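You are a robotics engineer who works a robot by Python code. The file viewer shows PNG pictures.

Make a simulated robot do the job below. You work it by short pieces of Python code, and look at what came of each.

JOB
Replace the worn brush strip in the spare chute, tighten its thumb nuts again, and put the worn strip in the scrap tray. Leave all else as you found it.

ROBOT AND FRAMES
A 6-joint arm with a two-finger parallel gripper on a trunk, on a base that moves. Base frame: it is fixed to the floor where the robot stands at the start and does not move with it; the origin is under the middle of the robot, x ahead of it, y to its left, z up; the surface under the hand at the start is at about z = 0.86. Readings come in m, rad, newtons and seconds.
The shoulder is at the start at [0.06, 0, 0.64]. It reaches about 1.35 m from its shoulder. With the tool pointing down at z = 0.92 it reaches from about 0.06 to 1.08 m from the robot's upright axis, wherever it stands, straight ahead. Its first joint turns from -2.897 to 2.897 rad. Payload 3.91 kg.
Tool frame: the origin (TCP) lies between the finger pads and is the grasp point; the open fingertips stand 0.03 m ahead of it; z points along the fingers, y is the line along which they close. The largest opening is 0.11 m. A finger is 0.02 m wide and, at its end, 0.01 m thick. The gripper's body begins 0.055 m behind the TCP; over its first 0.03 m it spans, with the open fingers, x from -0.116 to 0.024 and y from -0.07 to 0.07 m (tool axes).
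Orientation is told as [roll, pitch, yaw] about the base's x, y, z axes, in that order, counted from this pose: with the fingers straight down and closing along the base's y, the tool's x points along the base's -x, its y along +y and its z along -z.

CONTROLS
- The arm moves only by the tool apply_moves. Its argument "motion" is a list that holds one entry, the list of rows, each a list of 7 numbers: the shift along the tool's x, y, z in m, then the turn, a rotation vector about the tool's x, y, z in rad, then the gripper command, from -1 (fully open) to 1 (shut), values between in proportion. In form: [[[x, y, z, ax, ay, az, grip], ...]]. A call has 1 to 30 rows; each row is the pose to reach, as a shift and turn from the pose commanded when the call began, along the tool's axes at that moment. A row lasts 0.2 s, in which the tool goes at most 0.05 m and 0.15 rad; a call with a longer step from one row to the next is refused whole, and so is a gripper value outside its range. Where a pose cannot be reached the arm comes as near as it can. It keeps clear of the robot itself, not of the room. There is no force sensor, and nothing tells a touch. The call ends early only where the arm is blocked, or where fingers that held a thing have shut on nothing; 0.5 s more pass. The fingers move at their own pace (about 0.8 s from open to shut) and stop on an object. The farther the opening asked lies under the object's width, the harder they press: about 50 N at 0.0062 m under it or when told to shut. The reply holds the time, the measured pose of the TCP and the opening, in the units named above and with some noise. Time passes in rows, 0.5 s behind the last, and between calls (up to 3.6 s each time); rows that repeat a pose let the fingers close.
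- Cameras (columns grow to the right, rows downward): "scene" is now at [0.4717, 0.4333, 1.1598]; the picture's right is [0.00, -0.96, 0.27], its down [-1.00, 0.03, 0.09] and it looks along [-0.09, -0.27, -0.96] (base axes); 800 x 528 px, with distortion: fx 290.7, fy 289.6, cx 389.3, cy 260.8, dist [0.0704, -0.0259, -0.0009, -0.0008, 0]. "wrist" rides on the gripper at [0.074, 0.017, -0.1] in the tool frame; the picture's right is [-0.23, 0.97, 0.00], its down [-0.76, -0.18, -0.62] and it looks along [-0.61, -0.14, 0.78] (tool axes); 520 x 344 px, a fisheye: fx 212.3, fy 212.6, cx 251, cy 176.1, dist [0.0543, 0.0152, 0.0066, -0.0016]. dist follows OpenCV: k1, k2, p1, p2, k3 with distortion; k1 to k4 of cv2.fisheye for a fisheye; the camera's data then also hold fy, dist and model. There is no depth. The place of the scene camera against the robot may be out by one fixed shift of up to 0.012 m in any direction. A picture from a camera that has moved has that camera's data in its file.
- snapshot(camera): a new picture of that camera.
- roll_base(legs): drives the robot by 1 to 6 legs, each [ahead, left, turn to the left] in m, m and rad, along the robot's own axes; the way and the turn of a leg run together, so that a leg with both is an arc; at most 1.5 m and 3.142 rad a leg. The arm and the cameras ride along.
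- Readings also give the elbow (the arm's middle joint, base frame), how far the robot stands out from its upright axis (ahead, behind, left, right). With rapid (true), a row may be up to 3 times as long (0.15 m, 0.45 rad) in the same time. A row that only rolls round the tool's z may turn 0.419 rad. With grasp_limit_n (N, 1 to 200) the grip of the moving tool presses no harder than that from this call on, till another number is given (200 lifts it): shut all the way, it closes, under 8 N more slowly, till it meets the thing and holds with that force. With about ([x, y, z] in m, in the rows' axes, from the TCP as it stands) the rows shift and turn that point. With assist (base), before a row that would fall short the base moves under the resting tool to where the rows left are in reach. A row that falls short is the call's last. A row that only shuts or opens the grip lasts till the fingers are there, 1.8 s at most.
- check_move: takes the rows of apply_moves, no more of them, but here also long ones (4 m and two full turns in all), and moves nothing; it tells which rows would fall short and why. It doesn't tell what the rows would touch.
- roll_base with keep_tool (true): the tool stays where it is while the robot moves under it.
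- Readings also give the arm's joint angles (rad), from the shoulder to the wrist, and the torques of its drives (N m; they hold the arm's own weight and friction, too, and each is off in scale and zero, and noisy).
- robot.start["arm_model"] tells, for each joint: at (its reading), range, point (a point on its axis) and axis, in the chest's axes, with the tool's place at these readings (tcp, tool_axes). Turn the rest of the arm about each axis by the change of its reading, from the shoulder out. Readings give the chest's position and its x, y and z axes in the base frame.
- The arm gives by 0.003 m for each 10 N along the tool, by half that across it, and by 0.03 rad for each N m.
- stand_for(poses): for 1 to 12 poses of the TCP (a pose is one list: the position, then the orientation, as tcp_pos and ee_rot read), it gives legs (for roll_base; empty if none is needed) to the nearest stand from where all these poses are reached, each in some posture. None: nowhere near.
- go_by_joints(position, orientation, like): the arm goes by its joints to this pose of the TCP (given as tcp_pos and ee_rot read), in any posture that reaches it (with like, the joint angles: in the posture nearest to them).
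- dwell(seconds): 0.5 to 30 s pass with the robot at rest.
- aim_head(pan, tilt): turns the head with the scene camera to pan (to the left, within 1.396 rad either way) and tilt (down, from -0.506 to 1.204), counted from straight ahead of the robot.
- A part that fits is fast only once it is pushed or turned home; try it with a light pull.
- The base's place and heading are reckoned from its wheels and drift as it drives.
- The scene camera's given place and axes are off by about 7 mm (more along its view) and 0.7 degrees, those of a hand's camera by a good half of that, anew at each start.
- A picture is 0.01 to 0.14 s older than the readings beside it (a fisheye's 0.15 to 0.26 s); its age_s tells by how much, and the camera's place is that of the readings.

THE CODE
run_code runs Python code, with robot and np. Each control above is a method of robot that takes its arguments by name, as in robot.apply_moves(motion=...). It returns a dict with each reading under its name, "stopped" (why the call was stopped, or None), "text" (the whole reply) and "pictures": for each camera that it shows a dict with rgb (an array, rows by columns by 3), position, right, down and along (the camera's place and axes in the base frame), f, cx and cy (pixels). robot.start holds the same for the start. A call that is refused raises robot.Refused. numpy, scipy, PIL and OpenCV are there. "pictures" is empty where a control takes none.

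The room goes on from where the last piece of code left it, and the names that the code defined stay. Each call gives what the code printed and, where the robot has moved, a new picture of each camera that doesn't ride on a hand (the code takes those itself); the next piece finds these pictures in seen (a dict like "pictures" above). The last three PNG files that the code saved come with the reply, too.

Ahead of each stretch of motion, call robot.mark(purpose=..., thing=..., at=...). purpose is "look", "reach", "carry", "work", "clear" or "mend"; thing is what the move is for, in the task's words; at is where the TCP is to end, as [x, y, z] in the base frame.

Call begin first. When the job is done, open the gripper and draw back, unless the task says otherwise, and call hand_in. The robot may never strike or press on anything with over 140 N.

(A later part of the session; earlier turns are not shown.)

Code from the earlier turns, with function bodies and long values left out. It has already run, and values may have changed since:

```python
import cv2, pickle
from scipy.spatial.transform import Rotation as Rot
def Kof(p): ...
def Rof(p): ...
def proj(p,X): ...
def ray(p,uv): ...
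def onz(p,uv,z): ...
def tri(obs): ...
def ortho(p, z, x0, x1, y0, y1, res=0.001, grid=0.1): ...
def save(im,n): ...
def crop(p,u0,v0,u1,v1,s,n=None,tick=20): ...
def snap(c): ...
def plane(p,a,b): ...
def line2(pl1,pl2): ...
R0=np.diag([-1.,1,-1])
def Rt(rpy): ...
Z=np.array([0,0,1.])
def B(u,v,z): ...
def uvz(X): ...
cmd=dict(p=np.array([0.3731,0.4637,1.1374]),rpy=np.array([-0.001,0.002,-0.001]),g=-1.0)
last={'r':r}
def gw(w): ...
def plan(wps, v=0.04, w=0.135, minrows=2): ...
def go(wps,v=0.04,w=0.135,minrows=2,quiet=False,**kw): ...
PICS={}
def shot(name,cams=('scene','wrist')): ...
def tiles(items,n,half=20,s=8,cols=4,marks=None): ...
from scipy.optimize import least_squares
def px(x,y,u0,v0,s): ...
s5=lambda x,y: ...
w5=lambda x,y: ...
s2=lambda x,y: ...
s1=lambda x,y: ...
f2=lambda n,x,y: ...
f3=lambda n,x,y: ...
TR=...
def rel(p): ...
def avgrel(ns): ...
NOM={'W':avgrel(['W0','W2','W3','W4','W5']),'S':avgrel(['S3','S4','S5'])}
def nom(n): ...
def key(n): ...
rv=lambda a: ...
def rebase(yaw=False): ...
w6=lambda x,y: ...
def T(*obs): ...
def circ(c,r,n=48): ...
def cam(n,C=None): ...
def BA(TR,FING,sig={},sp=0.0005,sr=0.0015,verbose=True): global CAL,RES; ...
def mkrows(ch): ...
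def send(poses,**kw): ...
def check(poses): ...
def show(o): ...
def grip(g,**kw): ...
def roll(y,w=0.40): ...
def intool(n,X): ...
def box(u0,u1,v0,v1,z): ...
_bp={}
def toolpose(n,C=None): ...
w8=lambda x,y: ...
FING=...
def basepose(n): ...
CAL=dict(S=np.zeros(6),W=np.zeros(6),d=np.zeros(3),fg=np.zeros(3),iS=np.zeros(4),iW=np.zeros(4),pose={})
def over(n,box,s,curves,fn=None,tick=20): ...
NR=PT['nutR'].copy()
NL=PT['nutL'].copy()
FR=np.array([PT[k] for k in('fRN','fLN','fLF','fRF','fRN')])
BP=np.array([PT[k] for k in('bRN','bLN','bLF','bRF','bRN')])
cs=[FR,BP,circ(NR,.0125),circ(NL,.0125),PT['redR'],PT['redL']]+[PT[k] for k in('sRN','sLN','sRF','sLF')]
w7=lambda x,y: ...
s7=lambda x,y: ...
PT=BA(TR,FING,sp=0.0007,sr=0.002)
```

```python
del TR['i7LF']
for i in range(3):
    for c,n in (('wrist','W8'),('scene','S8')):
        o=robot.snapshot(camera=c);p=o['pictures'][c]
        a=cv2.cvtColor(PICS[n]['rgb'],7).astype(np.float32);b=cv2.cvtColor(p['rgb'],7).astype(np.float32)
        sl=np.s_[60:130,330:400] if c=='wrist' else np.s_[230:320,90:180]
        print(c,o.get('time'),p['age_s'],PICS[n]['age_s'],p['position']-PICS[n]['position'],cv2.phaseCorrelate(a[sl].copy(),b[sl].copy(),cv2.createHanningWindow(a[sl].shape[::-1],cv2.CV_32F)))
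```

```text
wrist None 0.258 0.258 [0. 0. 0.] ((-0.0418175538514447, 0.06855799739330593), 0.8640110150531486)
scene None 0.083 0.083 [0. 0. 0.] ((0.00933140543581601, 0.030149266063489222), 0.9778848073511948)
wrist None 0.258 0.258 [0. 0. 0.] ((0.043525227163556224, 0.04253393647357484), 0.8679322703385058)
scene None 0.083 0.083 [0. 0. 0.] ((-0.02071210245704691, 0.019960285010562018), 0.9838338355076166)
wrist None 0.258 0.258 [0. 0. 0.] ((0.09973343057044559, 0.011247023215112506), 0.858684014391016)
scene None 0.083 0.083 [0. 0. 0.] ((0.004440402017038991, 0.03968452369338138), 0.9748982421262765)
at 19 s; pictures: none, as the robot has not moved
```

```python
def unit(a): a=np.array(a,float);return a/np.linalg.norm(a)
STEP={'2':(unit([.07,-.065,.06])*.0095,0),'4':(unit([.13,-.15,-.04])*.004,-.032),'5':(unit([.181,-.259,-.05])*.0095,-.025),'6':(-Z*.0095,0),'8':(0*Z,.125)}
def camL(n,C,lam):
    p=dict(PICS[n]);t,R=toolpose(n,C)
    t0,Rn=nom(n);m=C[n[0]];i=C['i'+n[0]]
    p['position']=t+R@(t0+m[:3])+(C['d'] if n[0]=='S' else 0);Rc=R@Rn@rv(m[3:])
    p['f']*=1+i[0];p['fy']*=1+i[0];p['cx']+=i[1]*200;p['cy']+=i[2]*200;p['dist']=np.array(p['dist'],float);p['dist'][0]+=i[3]
    p['right'],p['down'],p['along']=Rc.T;return p
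LAM={'W':0,'S':0}
def toolpose(n,C=None):
    C=C or CAL;k=key(n)
    if k not in _bp:_bp[k]=basepose(n)
    t,R=_bp[k];e=C['pose'].get(k,np.zeros(6));t=t+e[:3];R=rv(e[3:])@R
    if n[1:] in STEP:
        d,y=STEP[n[1:]];t=t-LAM[n[0]]*d;R=rv([0,0,-LAM[n[0]]*y])@R
    return t,R
for lw,ls in ((0.05,0),(0.1,0),(0.2,0),(0.2,0.07),(0.3,0.1)):
    LAM.update(W=lw,S=ls);PT=BA(TR,FING,sp=0.0007,sr=0.002,verbose=False)
    print(lw,ls,{n:round(float(np.sqrt(np.mean(np.array(list(r.values()))**2))),2) for n,r in RES.items()},uvz(PT['nutR']),uvz(PT['n7']),intool('S7',PT['n7']),CAL['iS'],CAL['iW'])
```

```text
0.05 0 {'S0': 0.59, 'S1': 0.36, 'S2': 0.32, 'S3': 0.36, 'S4': 0.2, 'S5': 0.35, 'S6': 0.65, 'S7': 0.54, 'S8': 0.22, 'W0': 0.49, 'W2': 0.82, 'W5': 0.53, 'W6': 0.72, 'W7': 0.53, 'W8': 0.68} [0.5028 0.5593 0.9655] [0.5028 0.5576 0.9667] [-0.0018 -0.      0.0152] [ 0.0036 -0.0093  0.0024 -0.0023] [-0.0023 -0.0068  0.0093  0.0056]
0.1 0 {'S0': 0.69, 'S1': 0.35, 'S2': 0.31, 'S3': 0.38, 'S4': 0.23, 'S5': 0.36, 'S6': 0.61, 'S7': 0.47, 'S8': 0.2, 'W0': 0.54, 'W2': 0.99, 'W5': 0.56, 'W6': 0.7, 'W7': 0.48, 'W8': 0.63} [0.5029 0.5592 0.9656] [0.5028 0.5576 0.9667] [-0.0017  0.      0.0153] [ 0.0033 -0.0103  0.0024 -0.0017] [-0.0023 -0.0087  0.0105  0.0053]
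0.2 0 {'S0': 0.83, 'S1': 0.36, 'S2': 0.3, 'S3': 0.46, 'S4': 0.31, 'S5': 0.43, 'S6': 0.53, 'S7': 0.36, 'S8': 0.22, 'W0': 0.73, 'W2': 1.4, 'W5': 0.64, 'W6': 0.63, 'W7': 0.35, 'W8': 0.58} [0.5029 0.5589 0.9659] [0.5028 0.5577 0.9668] [-0.0016  0.      0.0153] [ 0.0028 -0.0125  0.0023 -0.0004] [-0.0022 -0.0126  0.0133  0.0046]
0.2 0.07 {'S0': 0.65, 'S1': 0.35, 'S2': 0.3, 'S3': 0.5, 'S4': 0.2, 'S5': 0.39, 'S6': 0.59, 'S7': 0.44, 'S8': 0.26, 'W0': 0.63, 'W2': 1.18, 'W5': 0.59, 'W6': 0.69, 'W7': 0.4, 'W8': 0.55} [0.5028 0.5592 0.9658] [0.5028 0.5578 0.9669] [-0.0017  0.      0.0153] [ 0.0042 -0.0098  0.0021 -0.0014] [-0.0018 -0.0108  0.0122  0.0052]
0.3 0.1 {'S0': 0.76, 'S1': 0.36, 'S2': 0.3, 'S3': 0.55, 'S4': 0.25, 'S5': 0.45, 'S6': 0.54, 'S7': 0.37, 'S8': 0.3, 'W0': 0.74, 'W2': 1.48, 'W5': 0.63, 'W6': 0.65, 'W7': 0.32, 'W8': 0.57} [0.5028 0.5591 0.9661] [0.5028 0.5578 0.967 ] [-0.0016  0.      0.0153] [ 0.0042 -0.011   0.0019 -0.0005] [-0.0015 -0.0139  0.0146  0.0048]
at 19 s; pictures: none, as the robot has not moved
```

```python
LAMP={}
def toolpose(n,C=None):
    C=C or CAL;k=key(n)
    if k not in _bp:_bp[k]=basepose(n)
    t,R=_bp[k];e=C['pose'].get(k,np.zeros(6));t=t+e[:3];R=rv(e[3:])@R
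    l=C.get('lam',{}).get(n)
    if l is not None:
        d,y=STEP[n[1:]];t=t-l*d;R=rv([0,0,-l*y])@R
    return t,R
def BA(TR,FING,sig={},sp=0.0007,sr=0.002,verbose=True):
    global CAL,RES
    names=sorted({n for o in TR.values() for n,_ in o}|{f[0] for f in FING});keys=sorted({key(n) for n in names});ids=list(TR)
    ln=[n for n in names if n[1:] in STEP];N0=26+len(ln)
    byim={n:[(i,uv,sig.get(k,0.5)) for i,k in enumerate(ids) for m,uv in TR[k] if m==n] for n in names}
    byim={n:(np.array([a[0] for a in l],int),np.array([a[1] for a in l]).reshape(-1,2),np.array([a[2] for a in l])) for n,l in byim.items() if l}
    def unpack(x): return dict(S=x[:6],W=x[6:12],d=x[12:15],fg=x[15:18],iS=x[18:22],iW=x[22:26],lam=dict(zip(ln,x[26:N0]*100)),pose={k:x[N0+6*i:N0+6+6*i] for i,k in enumerate(keys)})
    def f(x,full=False):
        C=unpack(x);cs={n:cam(n,C) for n in names};X=None;rays={n:ray(cs[n],byim[n][1]) for n in byim}
        for it in range(2):
            A=np.zeros((len(ids),3,3));b=np.zeros((len(ids),3))
            for n in byim:
                i=byim[n][0];v=rays[n];M=np.eye(3)-v[:,:,None]*v[:,None,:]
                if X is not None: M=M*((cs[n]['f']/np.linalg.norm(X[i]-cs[n]['position'],axis=1))**2)[:,None,None]
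                np.add.at(A,i,M);np.add.at(b,i,M@cs[n]['position'])
            X=np.linalg.solve(A,b[...,None])[...,0]
        res={n:proj(cs[n],X[byim[n][0]])-byim[n][1] for n in byim};fr=[]
        for n,uv,sx,sy in FING:
            t,R=toolpose(n,C);fg=C['fg'];fr.append(proj(cs[n],t+R@np.array([sx*(0.01+fg[0]),sy*(PICS[n]['w']/2+fg[1]),0.03+fg[2]]))[0]-uv)
        if full: return X,res,np.array(fr)
        return np.concatenate([(res[n]/byim[n][2][:,None]).ravel() for n in byim]+[np.ravel(fr)/0.6,x[:3]/.007,x[3:6]/.012,x[6:9]/.004,x[9:12]/.008,x[12:15]/.008,x[15:18]/[.002,.001,.0005],x[18:26]/.005,x[26:N0]/.003,(x[N0:].reshape(-1,6)/[sp,sp,sp,sr,sr,sr]).ravel()])
    x0=np.r_[CAL['S'],CAL['W'],CAL['d'],CAL['fg'],CAL['iS'],CAL['iW'],[CAL.get('lam',{}).get(n,0)/100 for n in ln],np.concatenate([CAL['pose'].get(k,np.zeros(6)) for k in keys])]
    o=least_squares(f,x0,loss='soft_l1',f_scale=2,x_scale=0.001,max_nfev=40);old=CAL['pose'];CAL=unpack(o.x);X,res,fr=f(o.x,True);CAL['pose']={**old,**CAL['pose']}
    RES={n:{ids[i]:np.round(e,1) for i,e in zip(byim[n][0],res[n])} for n in byim}
    if verbose:
        print({k:(v if k!='lam' else {a:round(float(b),2) for a,b in v.items()}) for k,v in CAL.items() if k!='pose'})
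        print({n:(len(r),round(float(np.sqrt((r**2).mean())),2)) for n,r in res.items()},'fing',np.sqrt((fr**2).mean()))
    return dict(zip(ids,X))
PT=BA(TR,FING)
for k,X in PT.items(): print(k,uvz(X))
print(intool('S8',PT['n8']),intool('S7',PT['n7']))
```

```text
{'S': array([ 0.0019, -0.0016,  0.0003, -0.0034,  0.0059, -0.0025]), 'W': array([-0.0044, -0.0026,  0.0049, -0.0001, -0.0005, -0.0025]), 'd': array([-0.0015, -0.0079,  0.0062]), 'fg': array([-0.0006,  0.0008, -0.0001]), 'iS': array([ 0.0044, -0.0035, -0.0005,  0.0011]), 'iW': array([ 0.0021,  0.0003,  0.0019, -0.0005]), 'lam': {'S2': 0.12, 'S4': 0.09, 'S5': -0.05, 'S6': -0.02, 'S8': 0.03, 'W2': -0.06, 'W5': -0.15, 'W6': 0.48, 'W8': 0.22}}
{'S0': (2, 0.38), 'S1': (10, 0.33), 'S2': (16, 0.26), 'S3': (3, 0.32), 'S4': (3, 0.17), 'S5': (20, 0.21), 'S6': (15, 0.24), 'S7': (7, 0.24), 'S8': (6, 0.16), 'W0': (2, 0.48), 'W2': (2, 0.37), 'W5': (19, 0.29), 'W6': (15, 0.26), 'W7': (7, 0.3), 'W8': (4, 0.33)} fing 0.4159076489651077
nutR [0.503  0.5588 0.9661]
nutL [0.413  0.5585 0.966 ]
fRN [0.516  0.521  0.9495]
fLN [0.4002 0.5207 0.9501]
fRF [0.5161 0.5969 0.9492]
fLF [0.4001 0.5961 0.95  ]
bRF [0.5374 0.6201 0.8637]
bLF [0.3785 0.6193 0.8625]
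bRN [0.5375 0.4976 0.8634]
bLN [0.3789 0.4971 0.864 ]
redL [0.3834 0.6704 0.875 ]
redR [0.5312 0.6715 0.8748]
bdBR [0.3373 0.492  0.8629]
bdTR [0.3383 0.6428 1.1239]
bdBL [-0.0801  0.4901  0.8625]
ftR [0.3382 0.6835 0.8624]
tabR [0.7451 0.4303 0.8582]
tabL [-0.308   0.429   0.8576]
alu [-0.058   0.7917  0.8724]
sRN [0.5282 0.5069 0.8676]
sLN [0.3886 0.5064 0.8682]
sRF [0.5281 0.611  0.8671]
sLF [0.3875 0.6105 0.8672]
n8 [0.5037 0.5587 0.9665]
n7 [0.5031 0.5583 0.9666]
i7LN [0.4268 0.532  0.9506]
f7LF [0.3999 0.5963 0.9502]
iLF [0.4267 0.5844 0.9502]
iLN [0.4262 0.5325 0.95  ]
iRN [0.4901 0.5328 0.9502]
[-0.0013 -0.      0.0152] [-0.0013  0.      0.0154]
at 19 s; pictures: none, as the robot has not moved
```

```python
def roll(y,w=0.40,ex=0.0,hold=0,quiet=False):
    d=y-cmd['rpy'][2];n=1
    while True:
        k=np.arange(n);st=np.minimum(1,np.minimum((k+.8)/2.0,(n-k-.3)/2.0))
        if st.sum()*w>=abs(d):break
        n+=1
    t=list(np.cumsum(st)/st.sum())+[1]*hold
    rows=[[0,0,0,0,0,float(-d*a),float(cmd['g'])] for a in t]
    kw=dict(about=[ex,0,0]) if ex else {}
    c=cmd['p']+Rt(cmd['rpy'])@np.array([ex,0,0])
    o=robot.apply_moves(motion=[rows],**kw);last['r']=o
    if o['stopped']:
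        cmd.update(p=np.array(o['tcp_pos']),rpy=np.array(o['ee_rot']));raise RuntimeError('STOPPED '+o['text'])
    cmd['rpy']=cmd['rpy']+np.array([0,0,d]);cmd['p']=c-Rt(cmd['rpy'])@np.array([ex,0,0])
    if not quiet: show(o)
    return o
r=roll(0.9,ex=-0.001,hold=1);print('ahead ext',r['stands out'][0]-r['tcp_pos'][0]);shot('9')
crop(PICS['S9'],0,0,800,528,2,'a.png',50);crop(PICS['W9'],60,0,460,260,3,'c.png')
```

```text
t 20.7 uvz [0.5035 0.5575 0.9826] rot [0.0, 0.01, 0.894] err_mm [-0.3 -1.1 -0.4] dyaw -0.006 w 0.0242 tq [-3.55, -23.13, 1.9, -16.36, 0.24, -1.72, -0.08]
ahead ext 0.09899999999999998
at 21 s; pictures: scene, a.png, c.png
```

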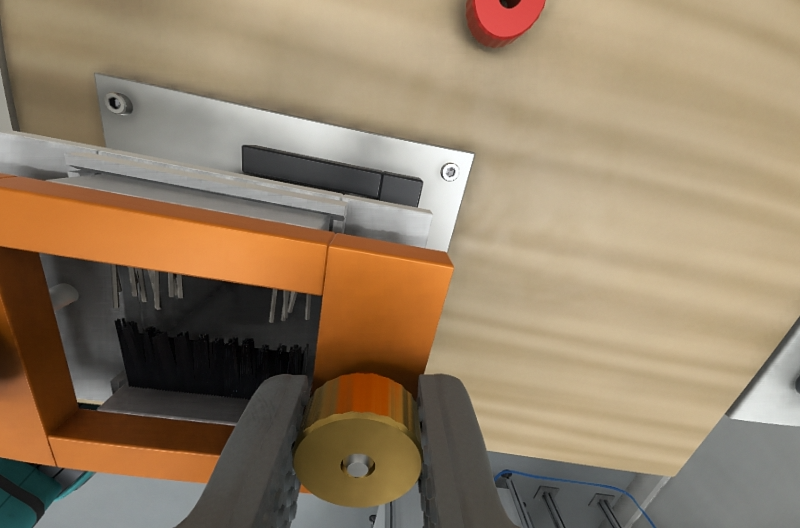

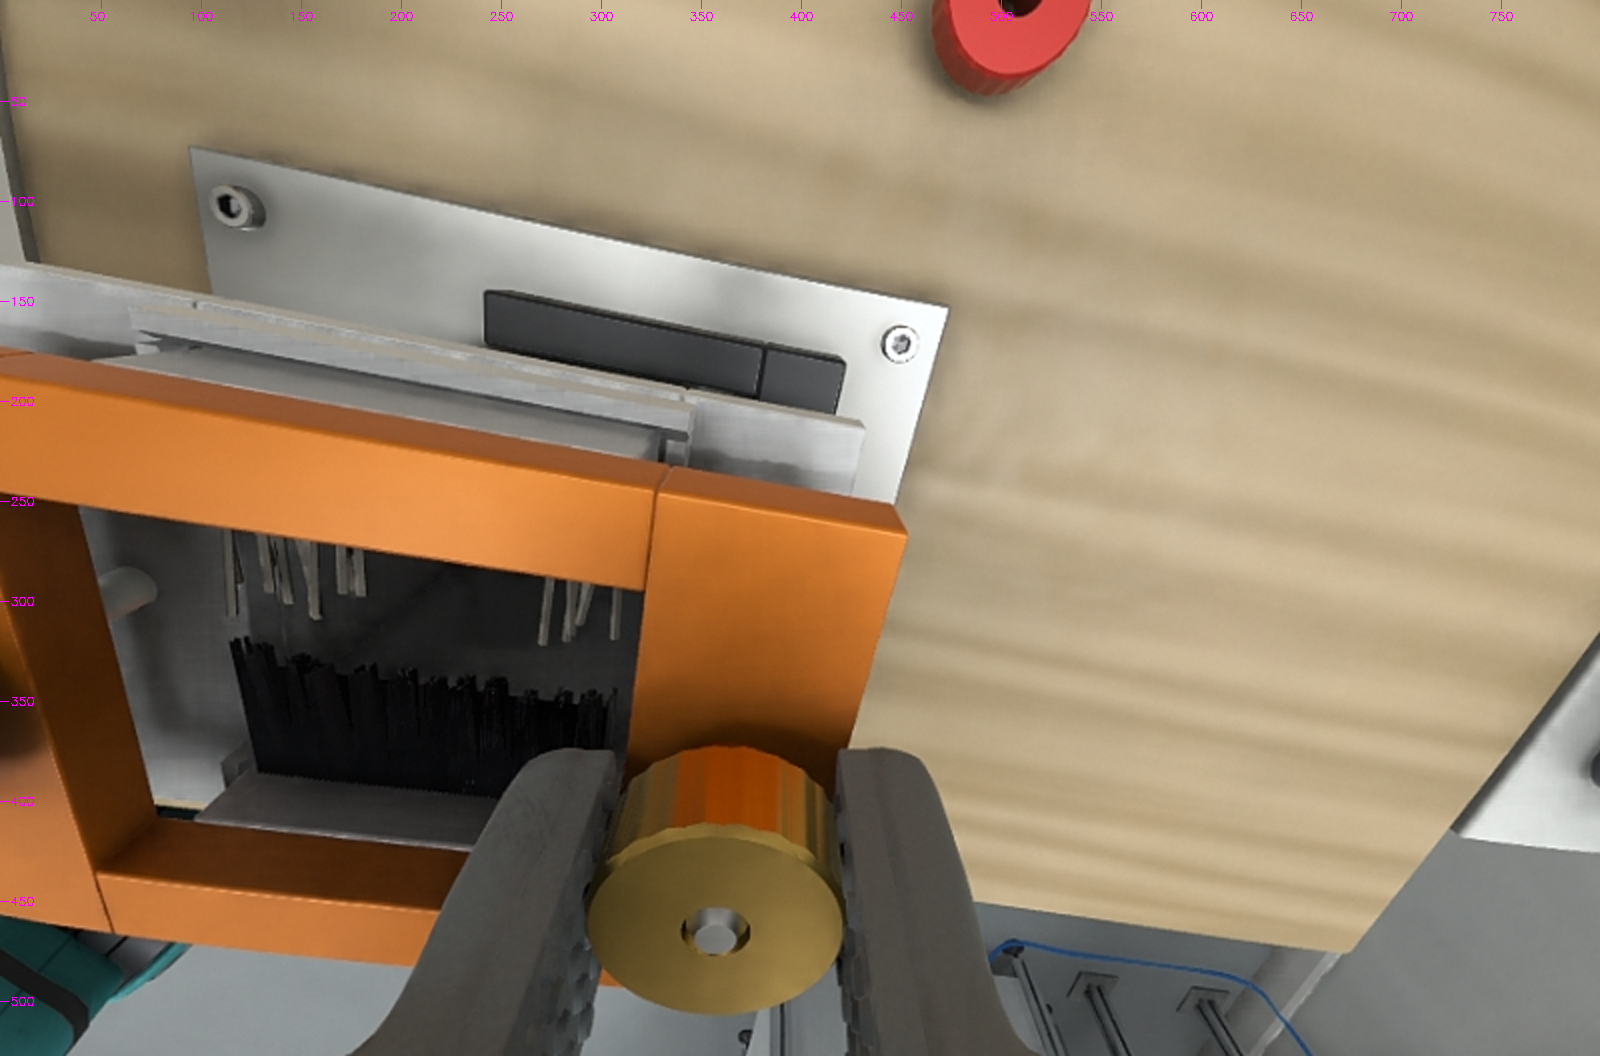

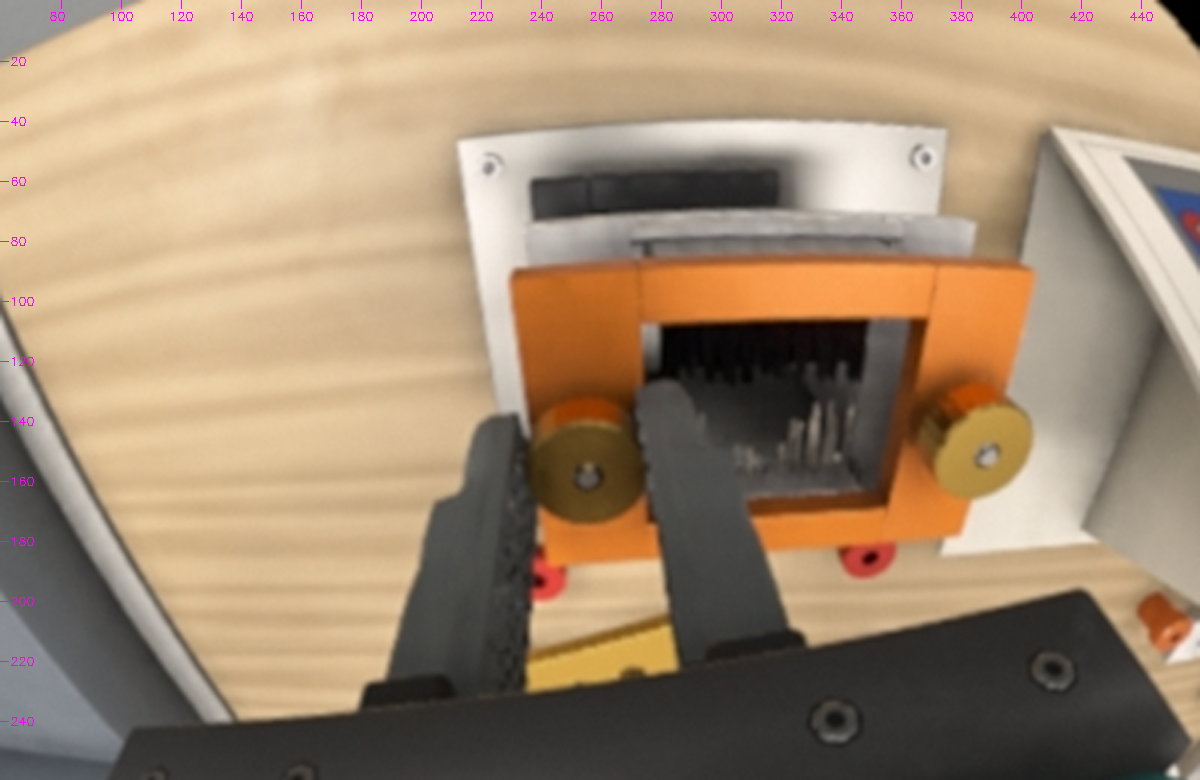

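```python
w9=lambda x,y:('W9',px(x,y,60,0,3))
TR['sLF']+=[f2('S9',229,206)];TR['sRF']+=[f2('S9',901,345)];TR['bLF']+=[f2('S9',188,146)];TR['bRF']+=[f2('S9',950,308)]
TR['sRN']+=[w9(489,167)];TR['sLN']+=[w9(925,158)];TR['bRN']+=[w9(457,141)];TR['bLN']+=[w9(948,128)];TR['redL']+=[w9(870,557)];TR['tabR']+=[f2('S9',1352,953)];TR['ftR']+=[w9(940,555)]
TR['n9']=[f2('S9',715.5,931),w9(587,476)]
TR['nL9']=None;del TR['nL9']
FING+=[('S9',px(614,751,0,0,2),-1,1),('S9',px(839,749,0,0,2),-1,-1)]
PT=BA(TR,FING)
for k in('nutR','nutL','n7','n8','n9'): print(k,uvz(PT[k]))
print(intool('S7',PT['n7']),intool('S8',PT['n8']),intool('S9',PT['n9']))
for k in '6789':
    t,R=toolpose('S'+k);print(k,1000*uvz(t-PICS['S'+k]['cmd']['p']),Rot.from_matrix(R@R0).as_euler('xyz'),CAL['pose'][k])
print(uvz(onz(cam('W9'),[w9(988,454)[1]],0.966)))
tiles([('S7',(407,506)),('S8',(351,508)),('S9',(357,465))],'a.png',half=22,s=12,cols=3)
```

```text
{'S': array([ 0.002 , -0.0015,  0.0011, -0.0043,  0.0078, -0.0037]), 'W': array([-0.0048, -0.002 ,  0.0048,  0.0078, -0.0068,  0.0026]), 'd': array([-0.0015, -0.0079,  0.0069]), 'fg': array([-0.0007,  0.0008, -0.0001]), 'iS': array([ 0.0037, -0.0014,  0.0011,  0.0014]), 'iW': array([ 0.0014, -0.001 , -0.0058,  0.0044]), 'lam': {'S2': 0.16, 'S4': 0.01, 'S5': -0.04, 'S6': -0.01, 'S8': 0.04, 'W2': 0.03, 'W5': -0.11, 'W6': 0.5, 'W8': 0.14}}
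{'S0': (2, 0.37), 'S1': (10, 0.4), 'S2': (16, 0.3), 'S3': (3, 0.35), 'S4': (3, 0.18), 'S5': (20, 0.29), 'S6': (15, 0.28), 'S7': (7, 0.32), 'S8': (6, 0.18), 'S9': (6, 0.5), 'W0': (2, 0.51), 'W2': (2, 0.54), 'W5': (19, 0.45), 'W6': (15, 0.3), 'W7': (7, 0.42), 'W8': (4, 0.29), 'W9': (7, 0.9)} fing 0.44542124339562356
nutR [0.5031 0.5586 0.9663]
nutL [0.4128 0.5585 0.9659]
n7 [0.5031 0.5581 0.9669]
n8 [0.5038 0.5586 0.9668]
n9 [0.5026 0.5595 0.967 ]
[-0.0015  0.0001  0.0153] [-0.0015 -0.      0.0151] [-0.0012  0.0001  0.0151]
6 [ 0.3184 -0.1215 -0.6052] [-0.0049  0.0002 -2.4453] [0.0005 0.0001 0.0002 0.0009 0.0018 0.0011]
7 [ 0.5696 -0.118  -0.793 ] [ 0.0036 -0.0002 -2.5956] [ 0.0002  0.      0.0004  0.0001 -0.0009  0.002 ]
8 [-0.2485 -0.878  -1.0637] [-0.001   0.0014 -1.0045] [-0.0002 -0.0003 -0.0001  0.      0.0003 -0.0001]
9 [-1.0227 -0.113  -0.9094] [0.0005 0.0087 0.8852] [ 0.0001 -0.     -0.0002 -0.0001  0.0001 -0.0118]
[[0.4117 0.5581 0.966 ]]
at 21 s; pictures: a.png
```

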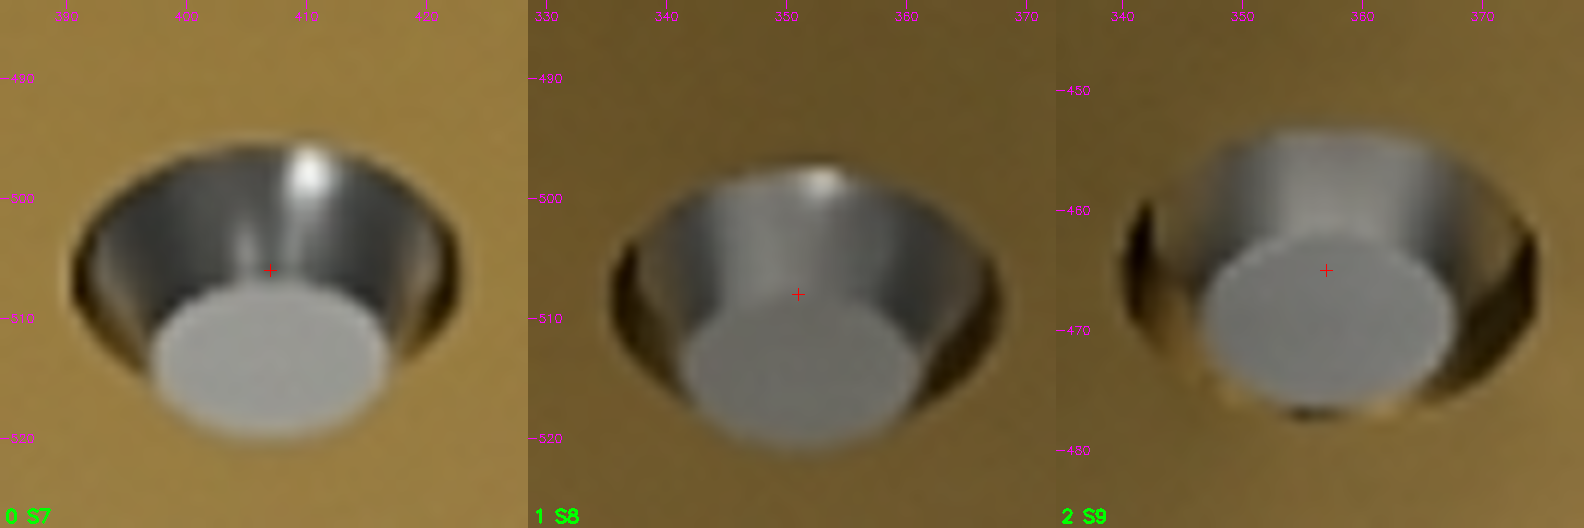

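```python
STEP['9']=(0*Z,.125)
r=roll(2.7,ex=-0.001);shot('10')
grip(gw(0.036))
roll(-2.7)
shot('11')
cs=[FR,BP,circ(NR,.0125),circ(NL,.0125)]
over('S10',(0,0,800,528),2,cs,'a.png',50);over('S11',(0,0,800,528),2,cs,'b.png',50);over('W11',(60,0,460,260),3,cs,'c.png')
```

```text
t 22.6 uvz [0.5042 0.5583 0.982 ] rot [0.003, 0.001, 2.699] err_mm [-0.4 -1.7 -1. ] dyaw -0.001 w 0.0242 tq [-2.69, -23.12, 1.74, -16.65, 0.0, -1.35, -0.09]
t 23.2 uvz [0.5058 0.5607 0.9821] rot [0.003, 0.001, 2.699] err_mm [ 1.2  0.8 -0.9] dyaw -0.001 w 0.0363 tq [-0.39, -25.7, 1.86, -14.89, -0.18, -0.18, -0.13]
t 26.8 uvz [0.5052 0.5607 0.9821] rot [0.004, 0.0, -2.704] err_mm [ 0.7  0.7 -0.9] dyaw -0.004 w 0.0363 tq [-0.42, -24.95, 2.07, -15.17, -0.34, -0.1, -0.17]
at 27 s; pictures: scene, a.png, b.png, c.png
```

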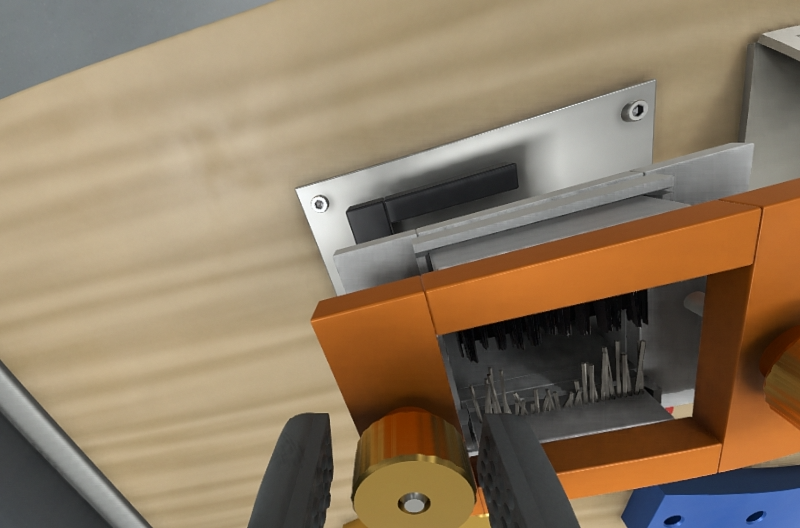

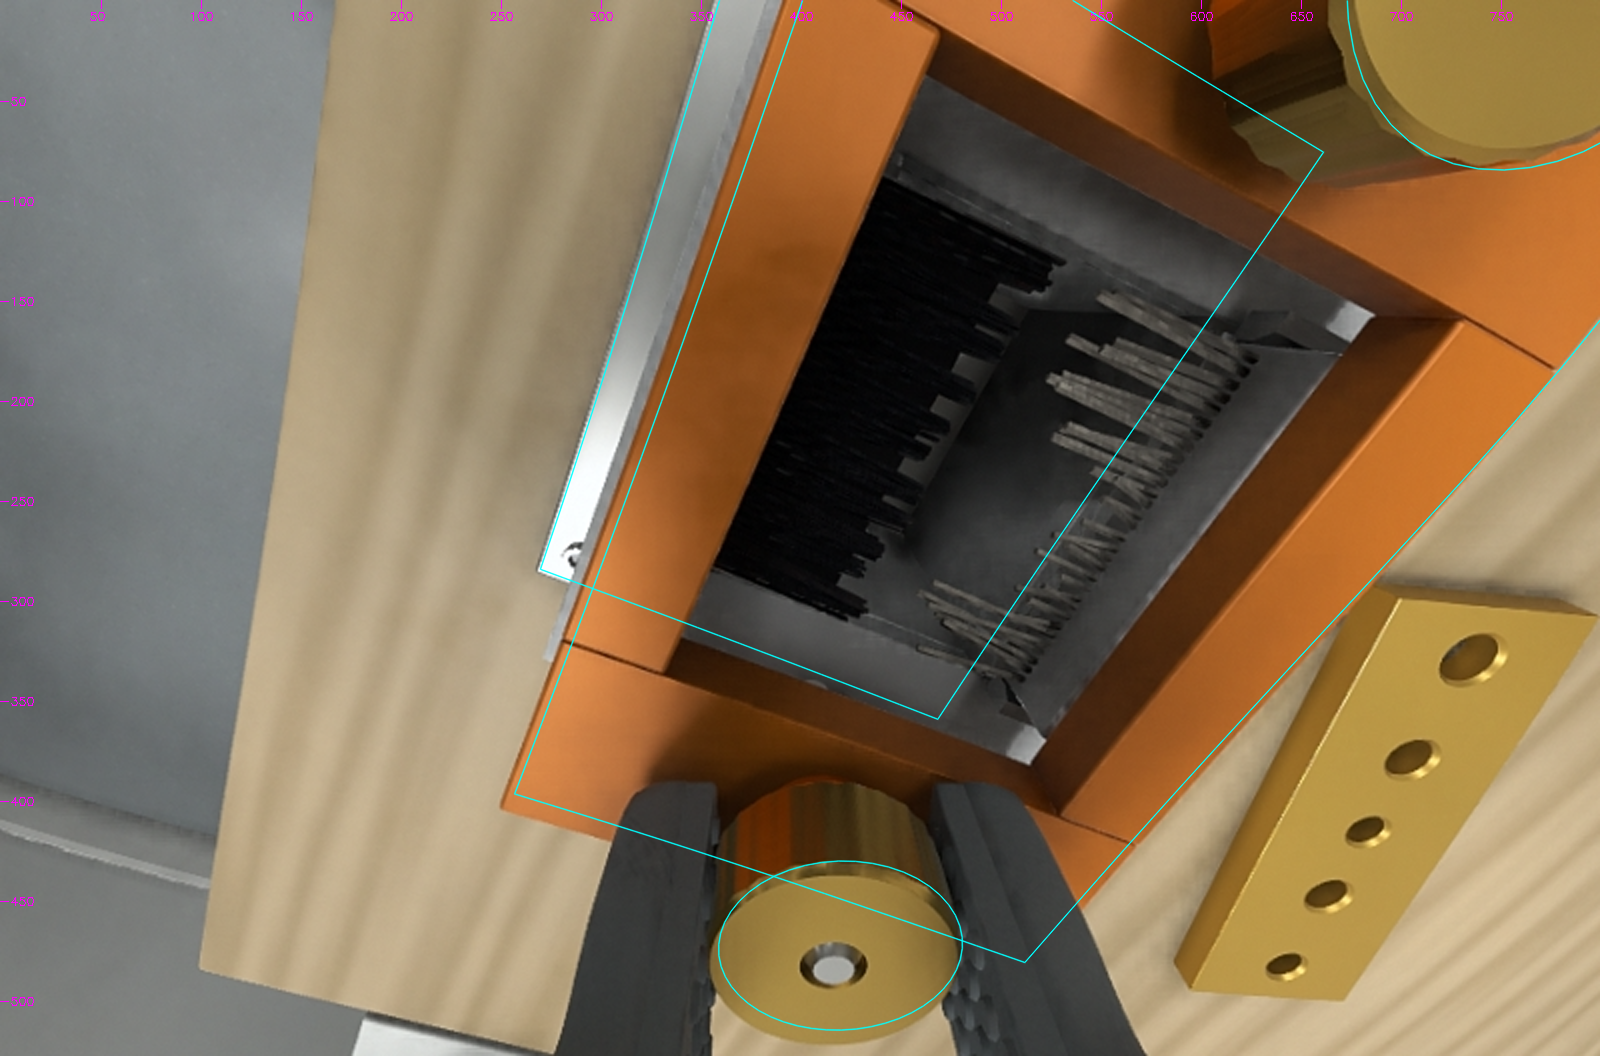

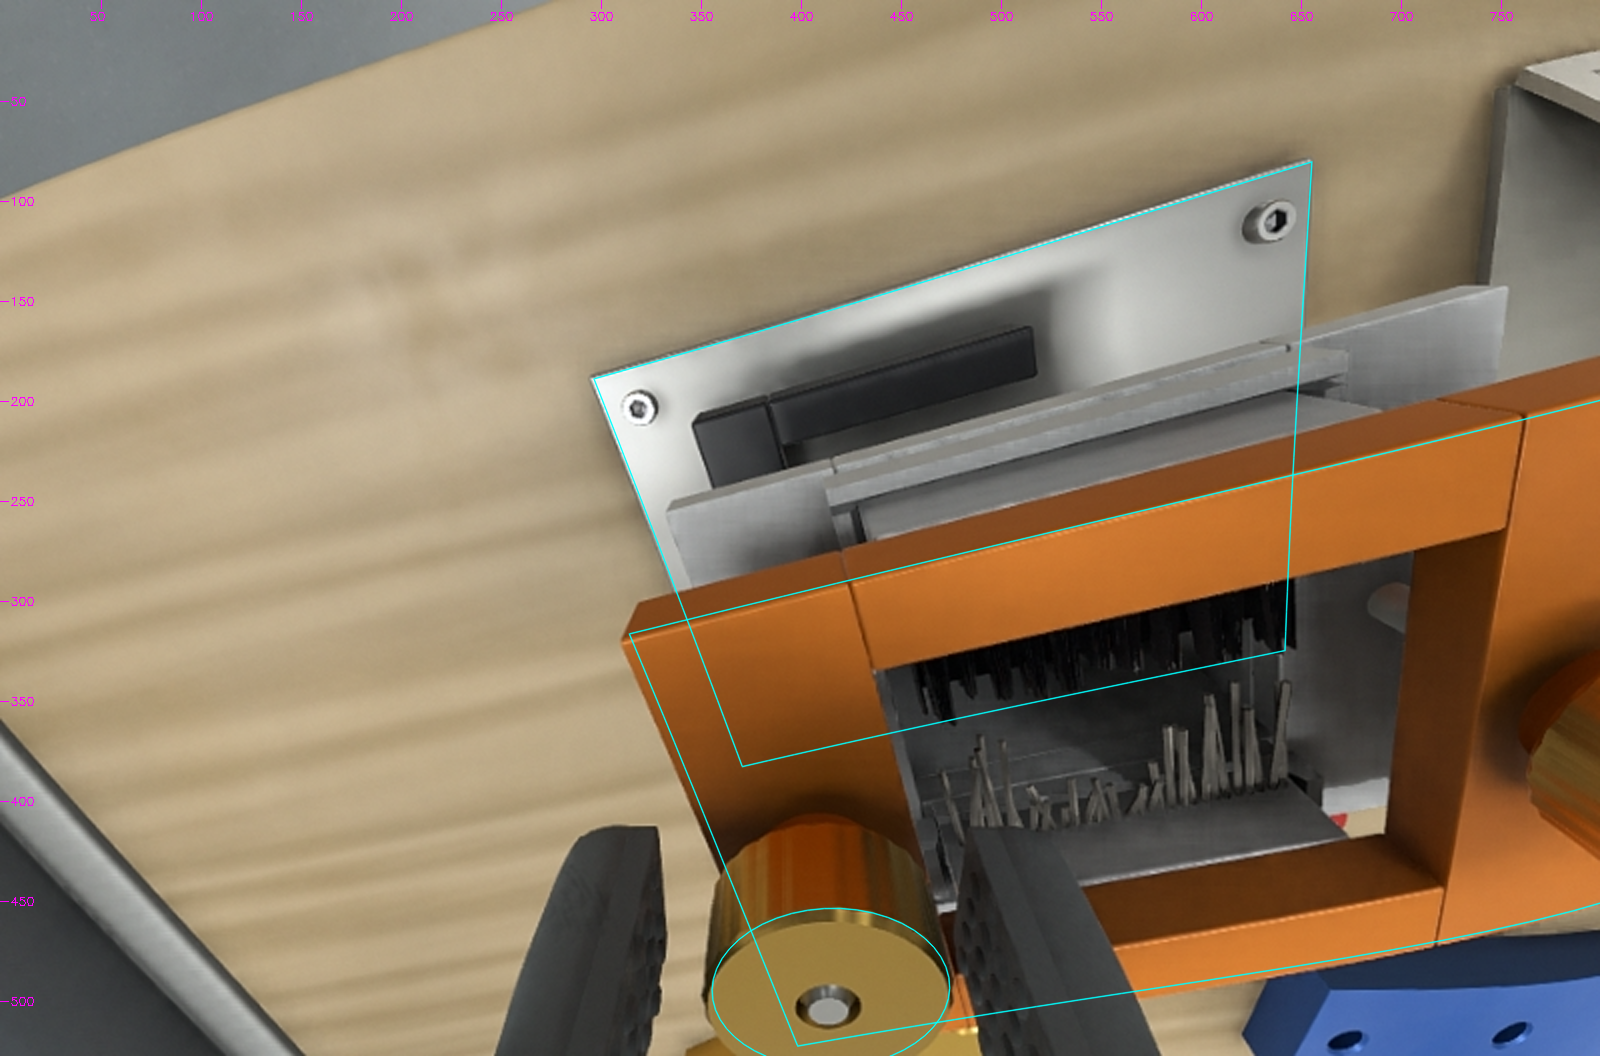

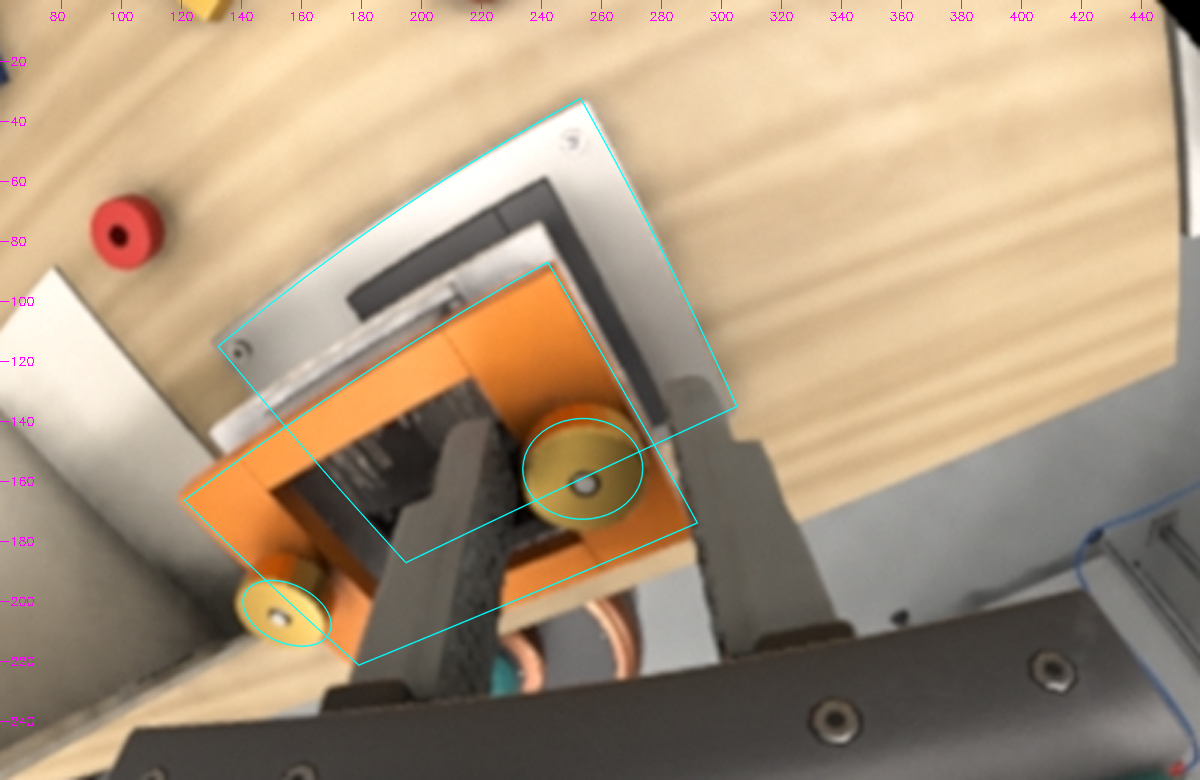

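```python
NR=PT['nutR'].copy();NL=PT['nutL'].copy()
FR=np.array([PT[k] for k in('fRN','fLN','fLF','fRF','fRN')]);BP=np.array([PT[k] for k in('bRN','bLN','bLF','bRF','bRN')])
X=T(f2('S11',828,1006),('W11',px(584,483,60,0,3)));print(intool('S11',X))
def now():
    p=snap('scene');t0,Rn=NOM['S'];R=Rot.from_matrix(Rof(p)@Rn.T).as_matrix();return p['position']-R@t0,Rot.from_matrix(R@R0).as_euler('xyz')
def rebase(rot=True):
    t,e=now();print('rebase',np.round(1000*uvz(t-cmd['p']),1),e-cmd['rpy']);cmd['p']=t
    if rot: cmd['rpy']=np.array([e[0],e[1],cmd['rpy'][2]])
def show(o):
    t,e=now();print('t',o['time'],'uvz',uvz(t),'rot',np.round(e,3),'err_mm',np.round(1000*uvz(t-cmd['p']),1),'dyaw %.3f'%(e[2]-cmd['rpy'][2]),'w',o['grip_width'],'tq',o['joint torques'])
rebase()
go([(B(0.5032,0.5586,0.9835),-2.7,gw(0.03))],minrows=1)
grip(1.0);shot('12')
roll(2.7,hold=1);shot('13')
go([(cmd['p']+0.002*Z,None,None)],minrows=1);shot('14')
save(np.vstack([np.hstack([crop(PICS['S'+k],300,380,520,528,3) for k in('12','13','14')]),np.hstack([crop(PICS['W'+k],200,110,310,190,6) for k in('12','13','14')])]),'a.png')
```

```text
uvz [0.5027 0.5579 0.9675] res [[1.2, 0.2], [0.4, -0.1]]
[-0.0025 -0.0009  0.0148]
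rebase [-0.4  0.1 -0.7] [ 0.0048 -0.0002 -0.0024]
t 27.6 uvz [0.5032 0.5584 0.983 ] rot [-0.005 -0.001 -2.702] err_mm [ 0.  -0.2 -0.5] dyaw -0.002 w 0.0303 tq [-1.66, -25.19, 1.76, -14.89, -0.38, -0.07, -0.1]
t 28.2 uvz [0.5031 0.5585 0.9829] rot [-0.005 -0.001 -2.702] err_mm [-0.1 -0.1 -0.6] dyaw -0.002 w 0.0243 tq [0.29, -24.91, 1.31, -15.24, -0.8, -0.31, -0.2]
t 31.8 uvz [0.5025 0.5584 0.9838] rot [0.003 0.    2.701] err_mm [-0.7 -0.2  0.3] dyaw 0.001 w 0.0242 tq [-2.34, -24.26, 1.26, -14.62, -0.25, -0.1, -0.13]
t 32.2 uvz [0.5024 0.5584 0.9837] rot [0.002 0.    2.702] err_mm [-0.8 -0.2 -1.8] dyaw 0.002 w 0.0242 tq [-2.23, -26.81, 1.51, -16.39, 0.14, -0.27, -0.15]
at 32 s; pictures: scene, a.png
```

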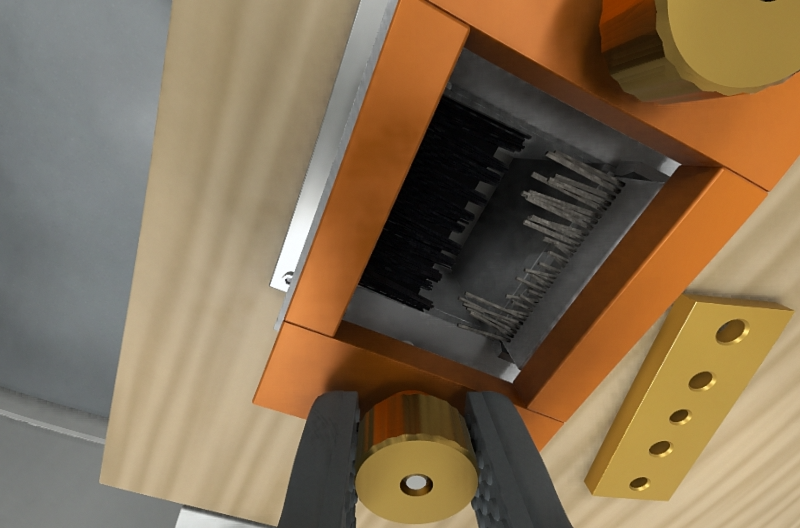

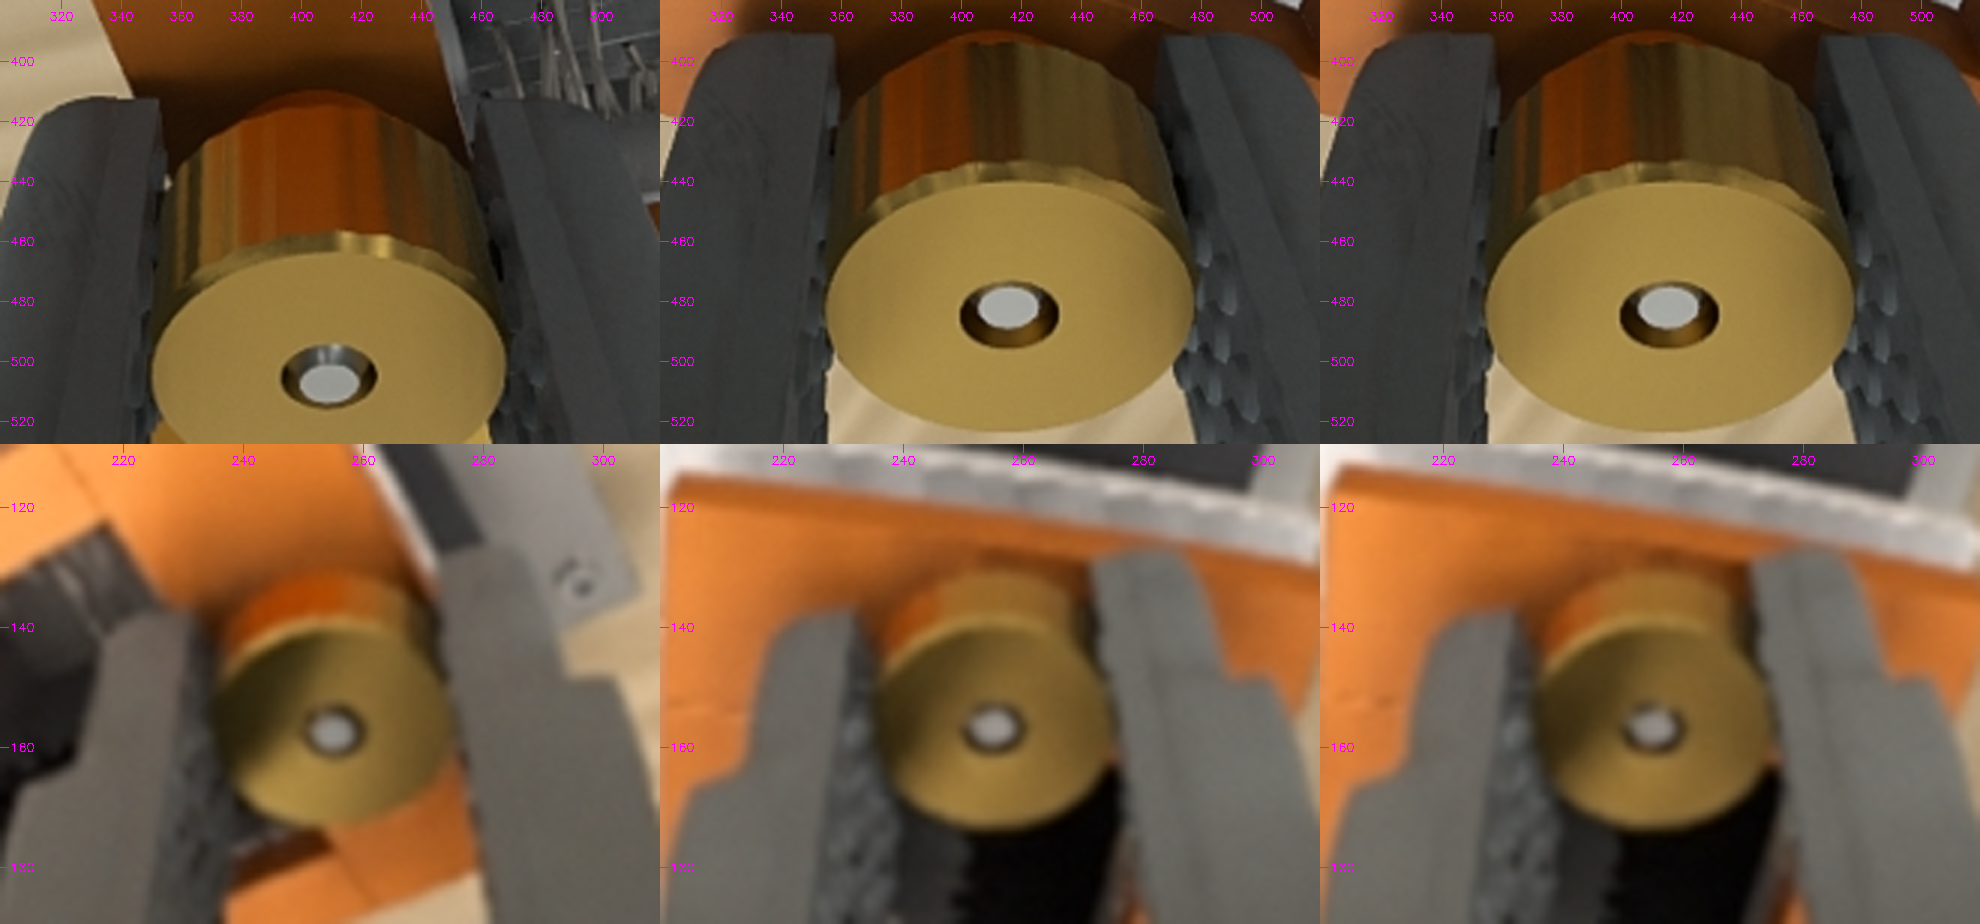

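```python
def rollposes(p0,p1,y0,y1,g,w=0.41):
    d=y1-y0;n=1
    while True:
        k=np.arange(n);st=np.minimum(1,np.minimum((k+1.)/1.8,(n-k-.2)/1.8))
        if st.sum()*w>=abs(d):break
        n+=1
    return [(p0+(p1-p0)*a,np.array([0,0,y0+d*a]),g) for a in np.cumsum(st)/st.sum()]
def stroke(p,y0,y1,dz,wopen=0.034,hold=1,**kw):
    g=gw(wopen)
    send([(cmd['p'].copy(),cmd['rpy'].copy(),g)]+rollposes(cmd['p'].copy(),p,cmd['rpy'][2],y0,g))
    ps=[(p,np.array([0,0,y0]),1.0)]+rollposes(p,p+dz*Z,y0,y1,1.0)
    o=send(ps+[ps[-1]]*hold,**kw);show(o);return o
def nutview(ks,fn='a.png'):
    save(np.vstack([np.hstack([crop(PICS['S'+k],280,340,500,528,3) for k in ks]),np.hstack([crop(PICS['W'+k],200,110,310,190,6) for k in ks])]),fn)
stroke(B(0.5028,0.5585,0.9845),-2.7,2.7,0.003);shot('15')
nutview(['14','15'])
```

```text
t 40.5 uvz [0.5021 0.5583 0.9847] rot [ 0.001 -0.002  2.704] err_mm [-0.7 -0.2 -2.8] dyaw 0.004 w 0.0248 tq [-0.9, -27.82, 2.16, -19.56, -0.36, -1.06, -0.13]
at 41 s; pictures: scene, a.png
```

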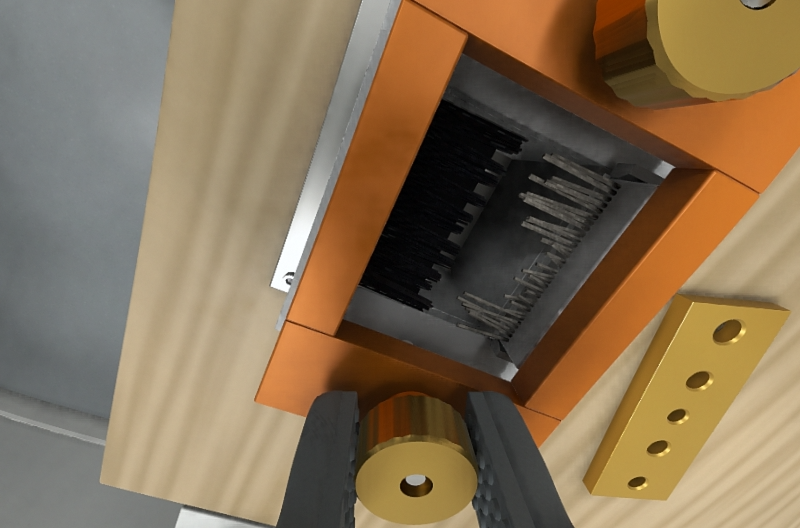

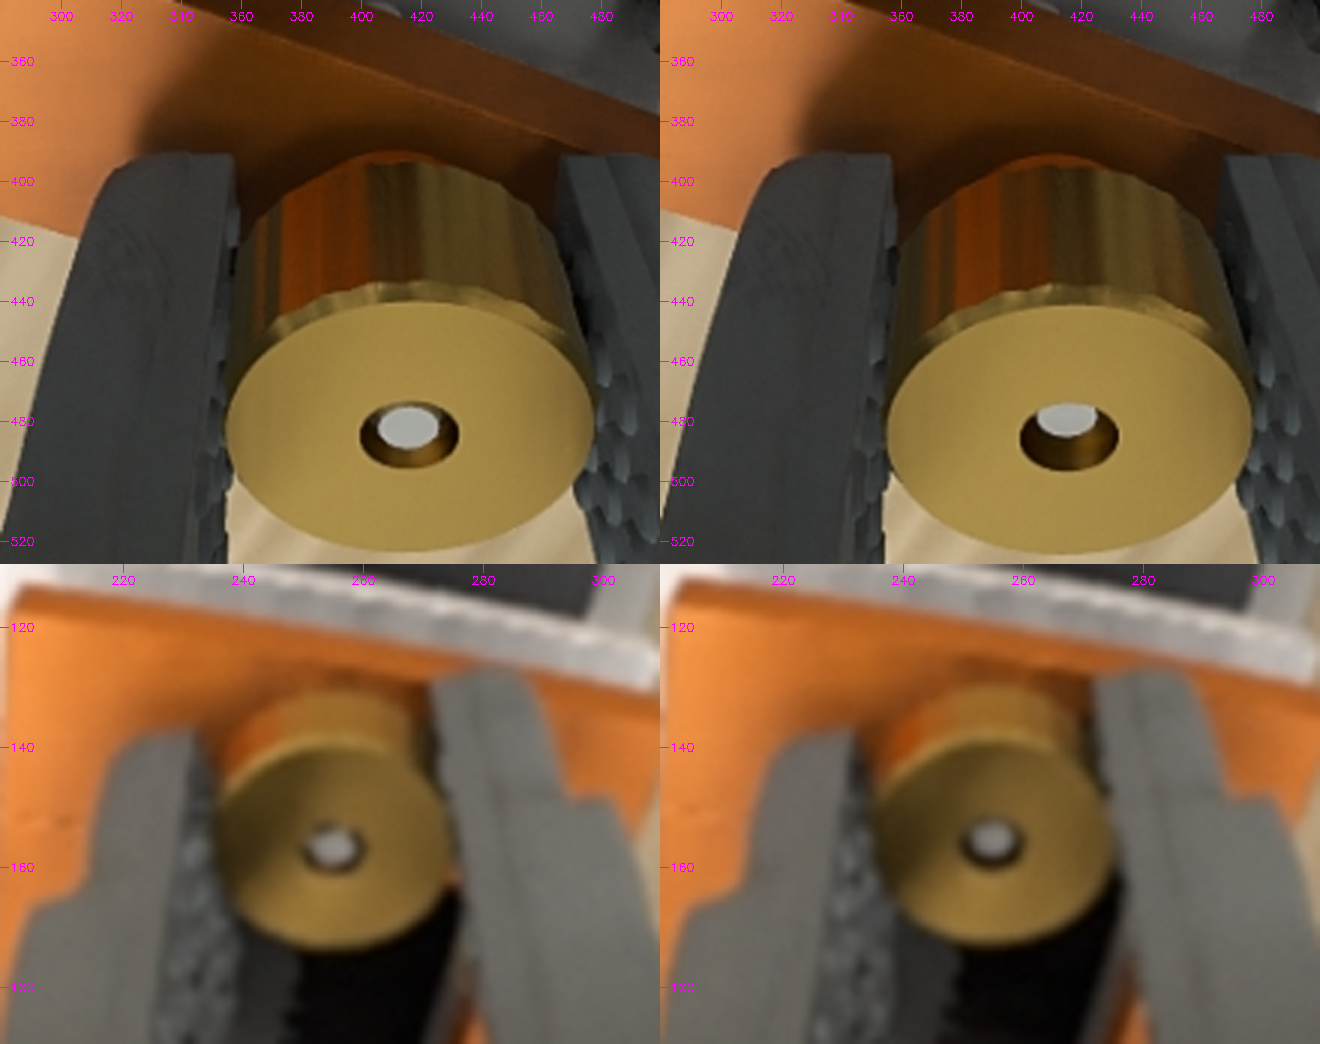

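```python
ks=[]
for i in range(3):
    z=now()[0][2]
    stroke(B(0.5028,0.5585,z+0.0004),-2.7,2.7,0.003);k=str(16+i);shot(k);ks.append(k)
    if now()[0][2]-z>0.0019: print('free?');break
nutview(ks)
```

```text
t 48.6 uvz [0.5027 0.5585 0.9857] rot [-0.    -0.001  2.699] err_mm [-0.1 -0.  -2.4] dyaw -0.001 w 0.0247 tq [-3.14, -27.37, 1.56, -17.57, 0.21, -0.26, -0.2]
t 56.7 uvz [0.5023 0.5588 0.989 ] rot [-0.    -0.008  2.698] err_mm [-0.5  0.3 -0.1] dyaw -0.002 w 0.0244 tq [-1.42, -25.97, 1.51, -15.69, -0.2, -0.14, -0.09]
free?
at 57 s; pictures: scene, a.png
```

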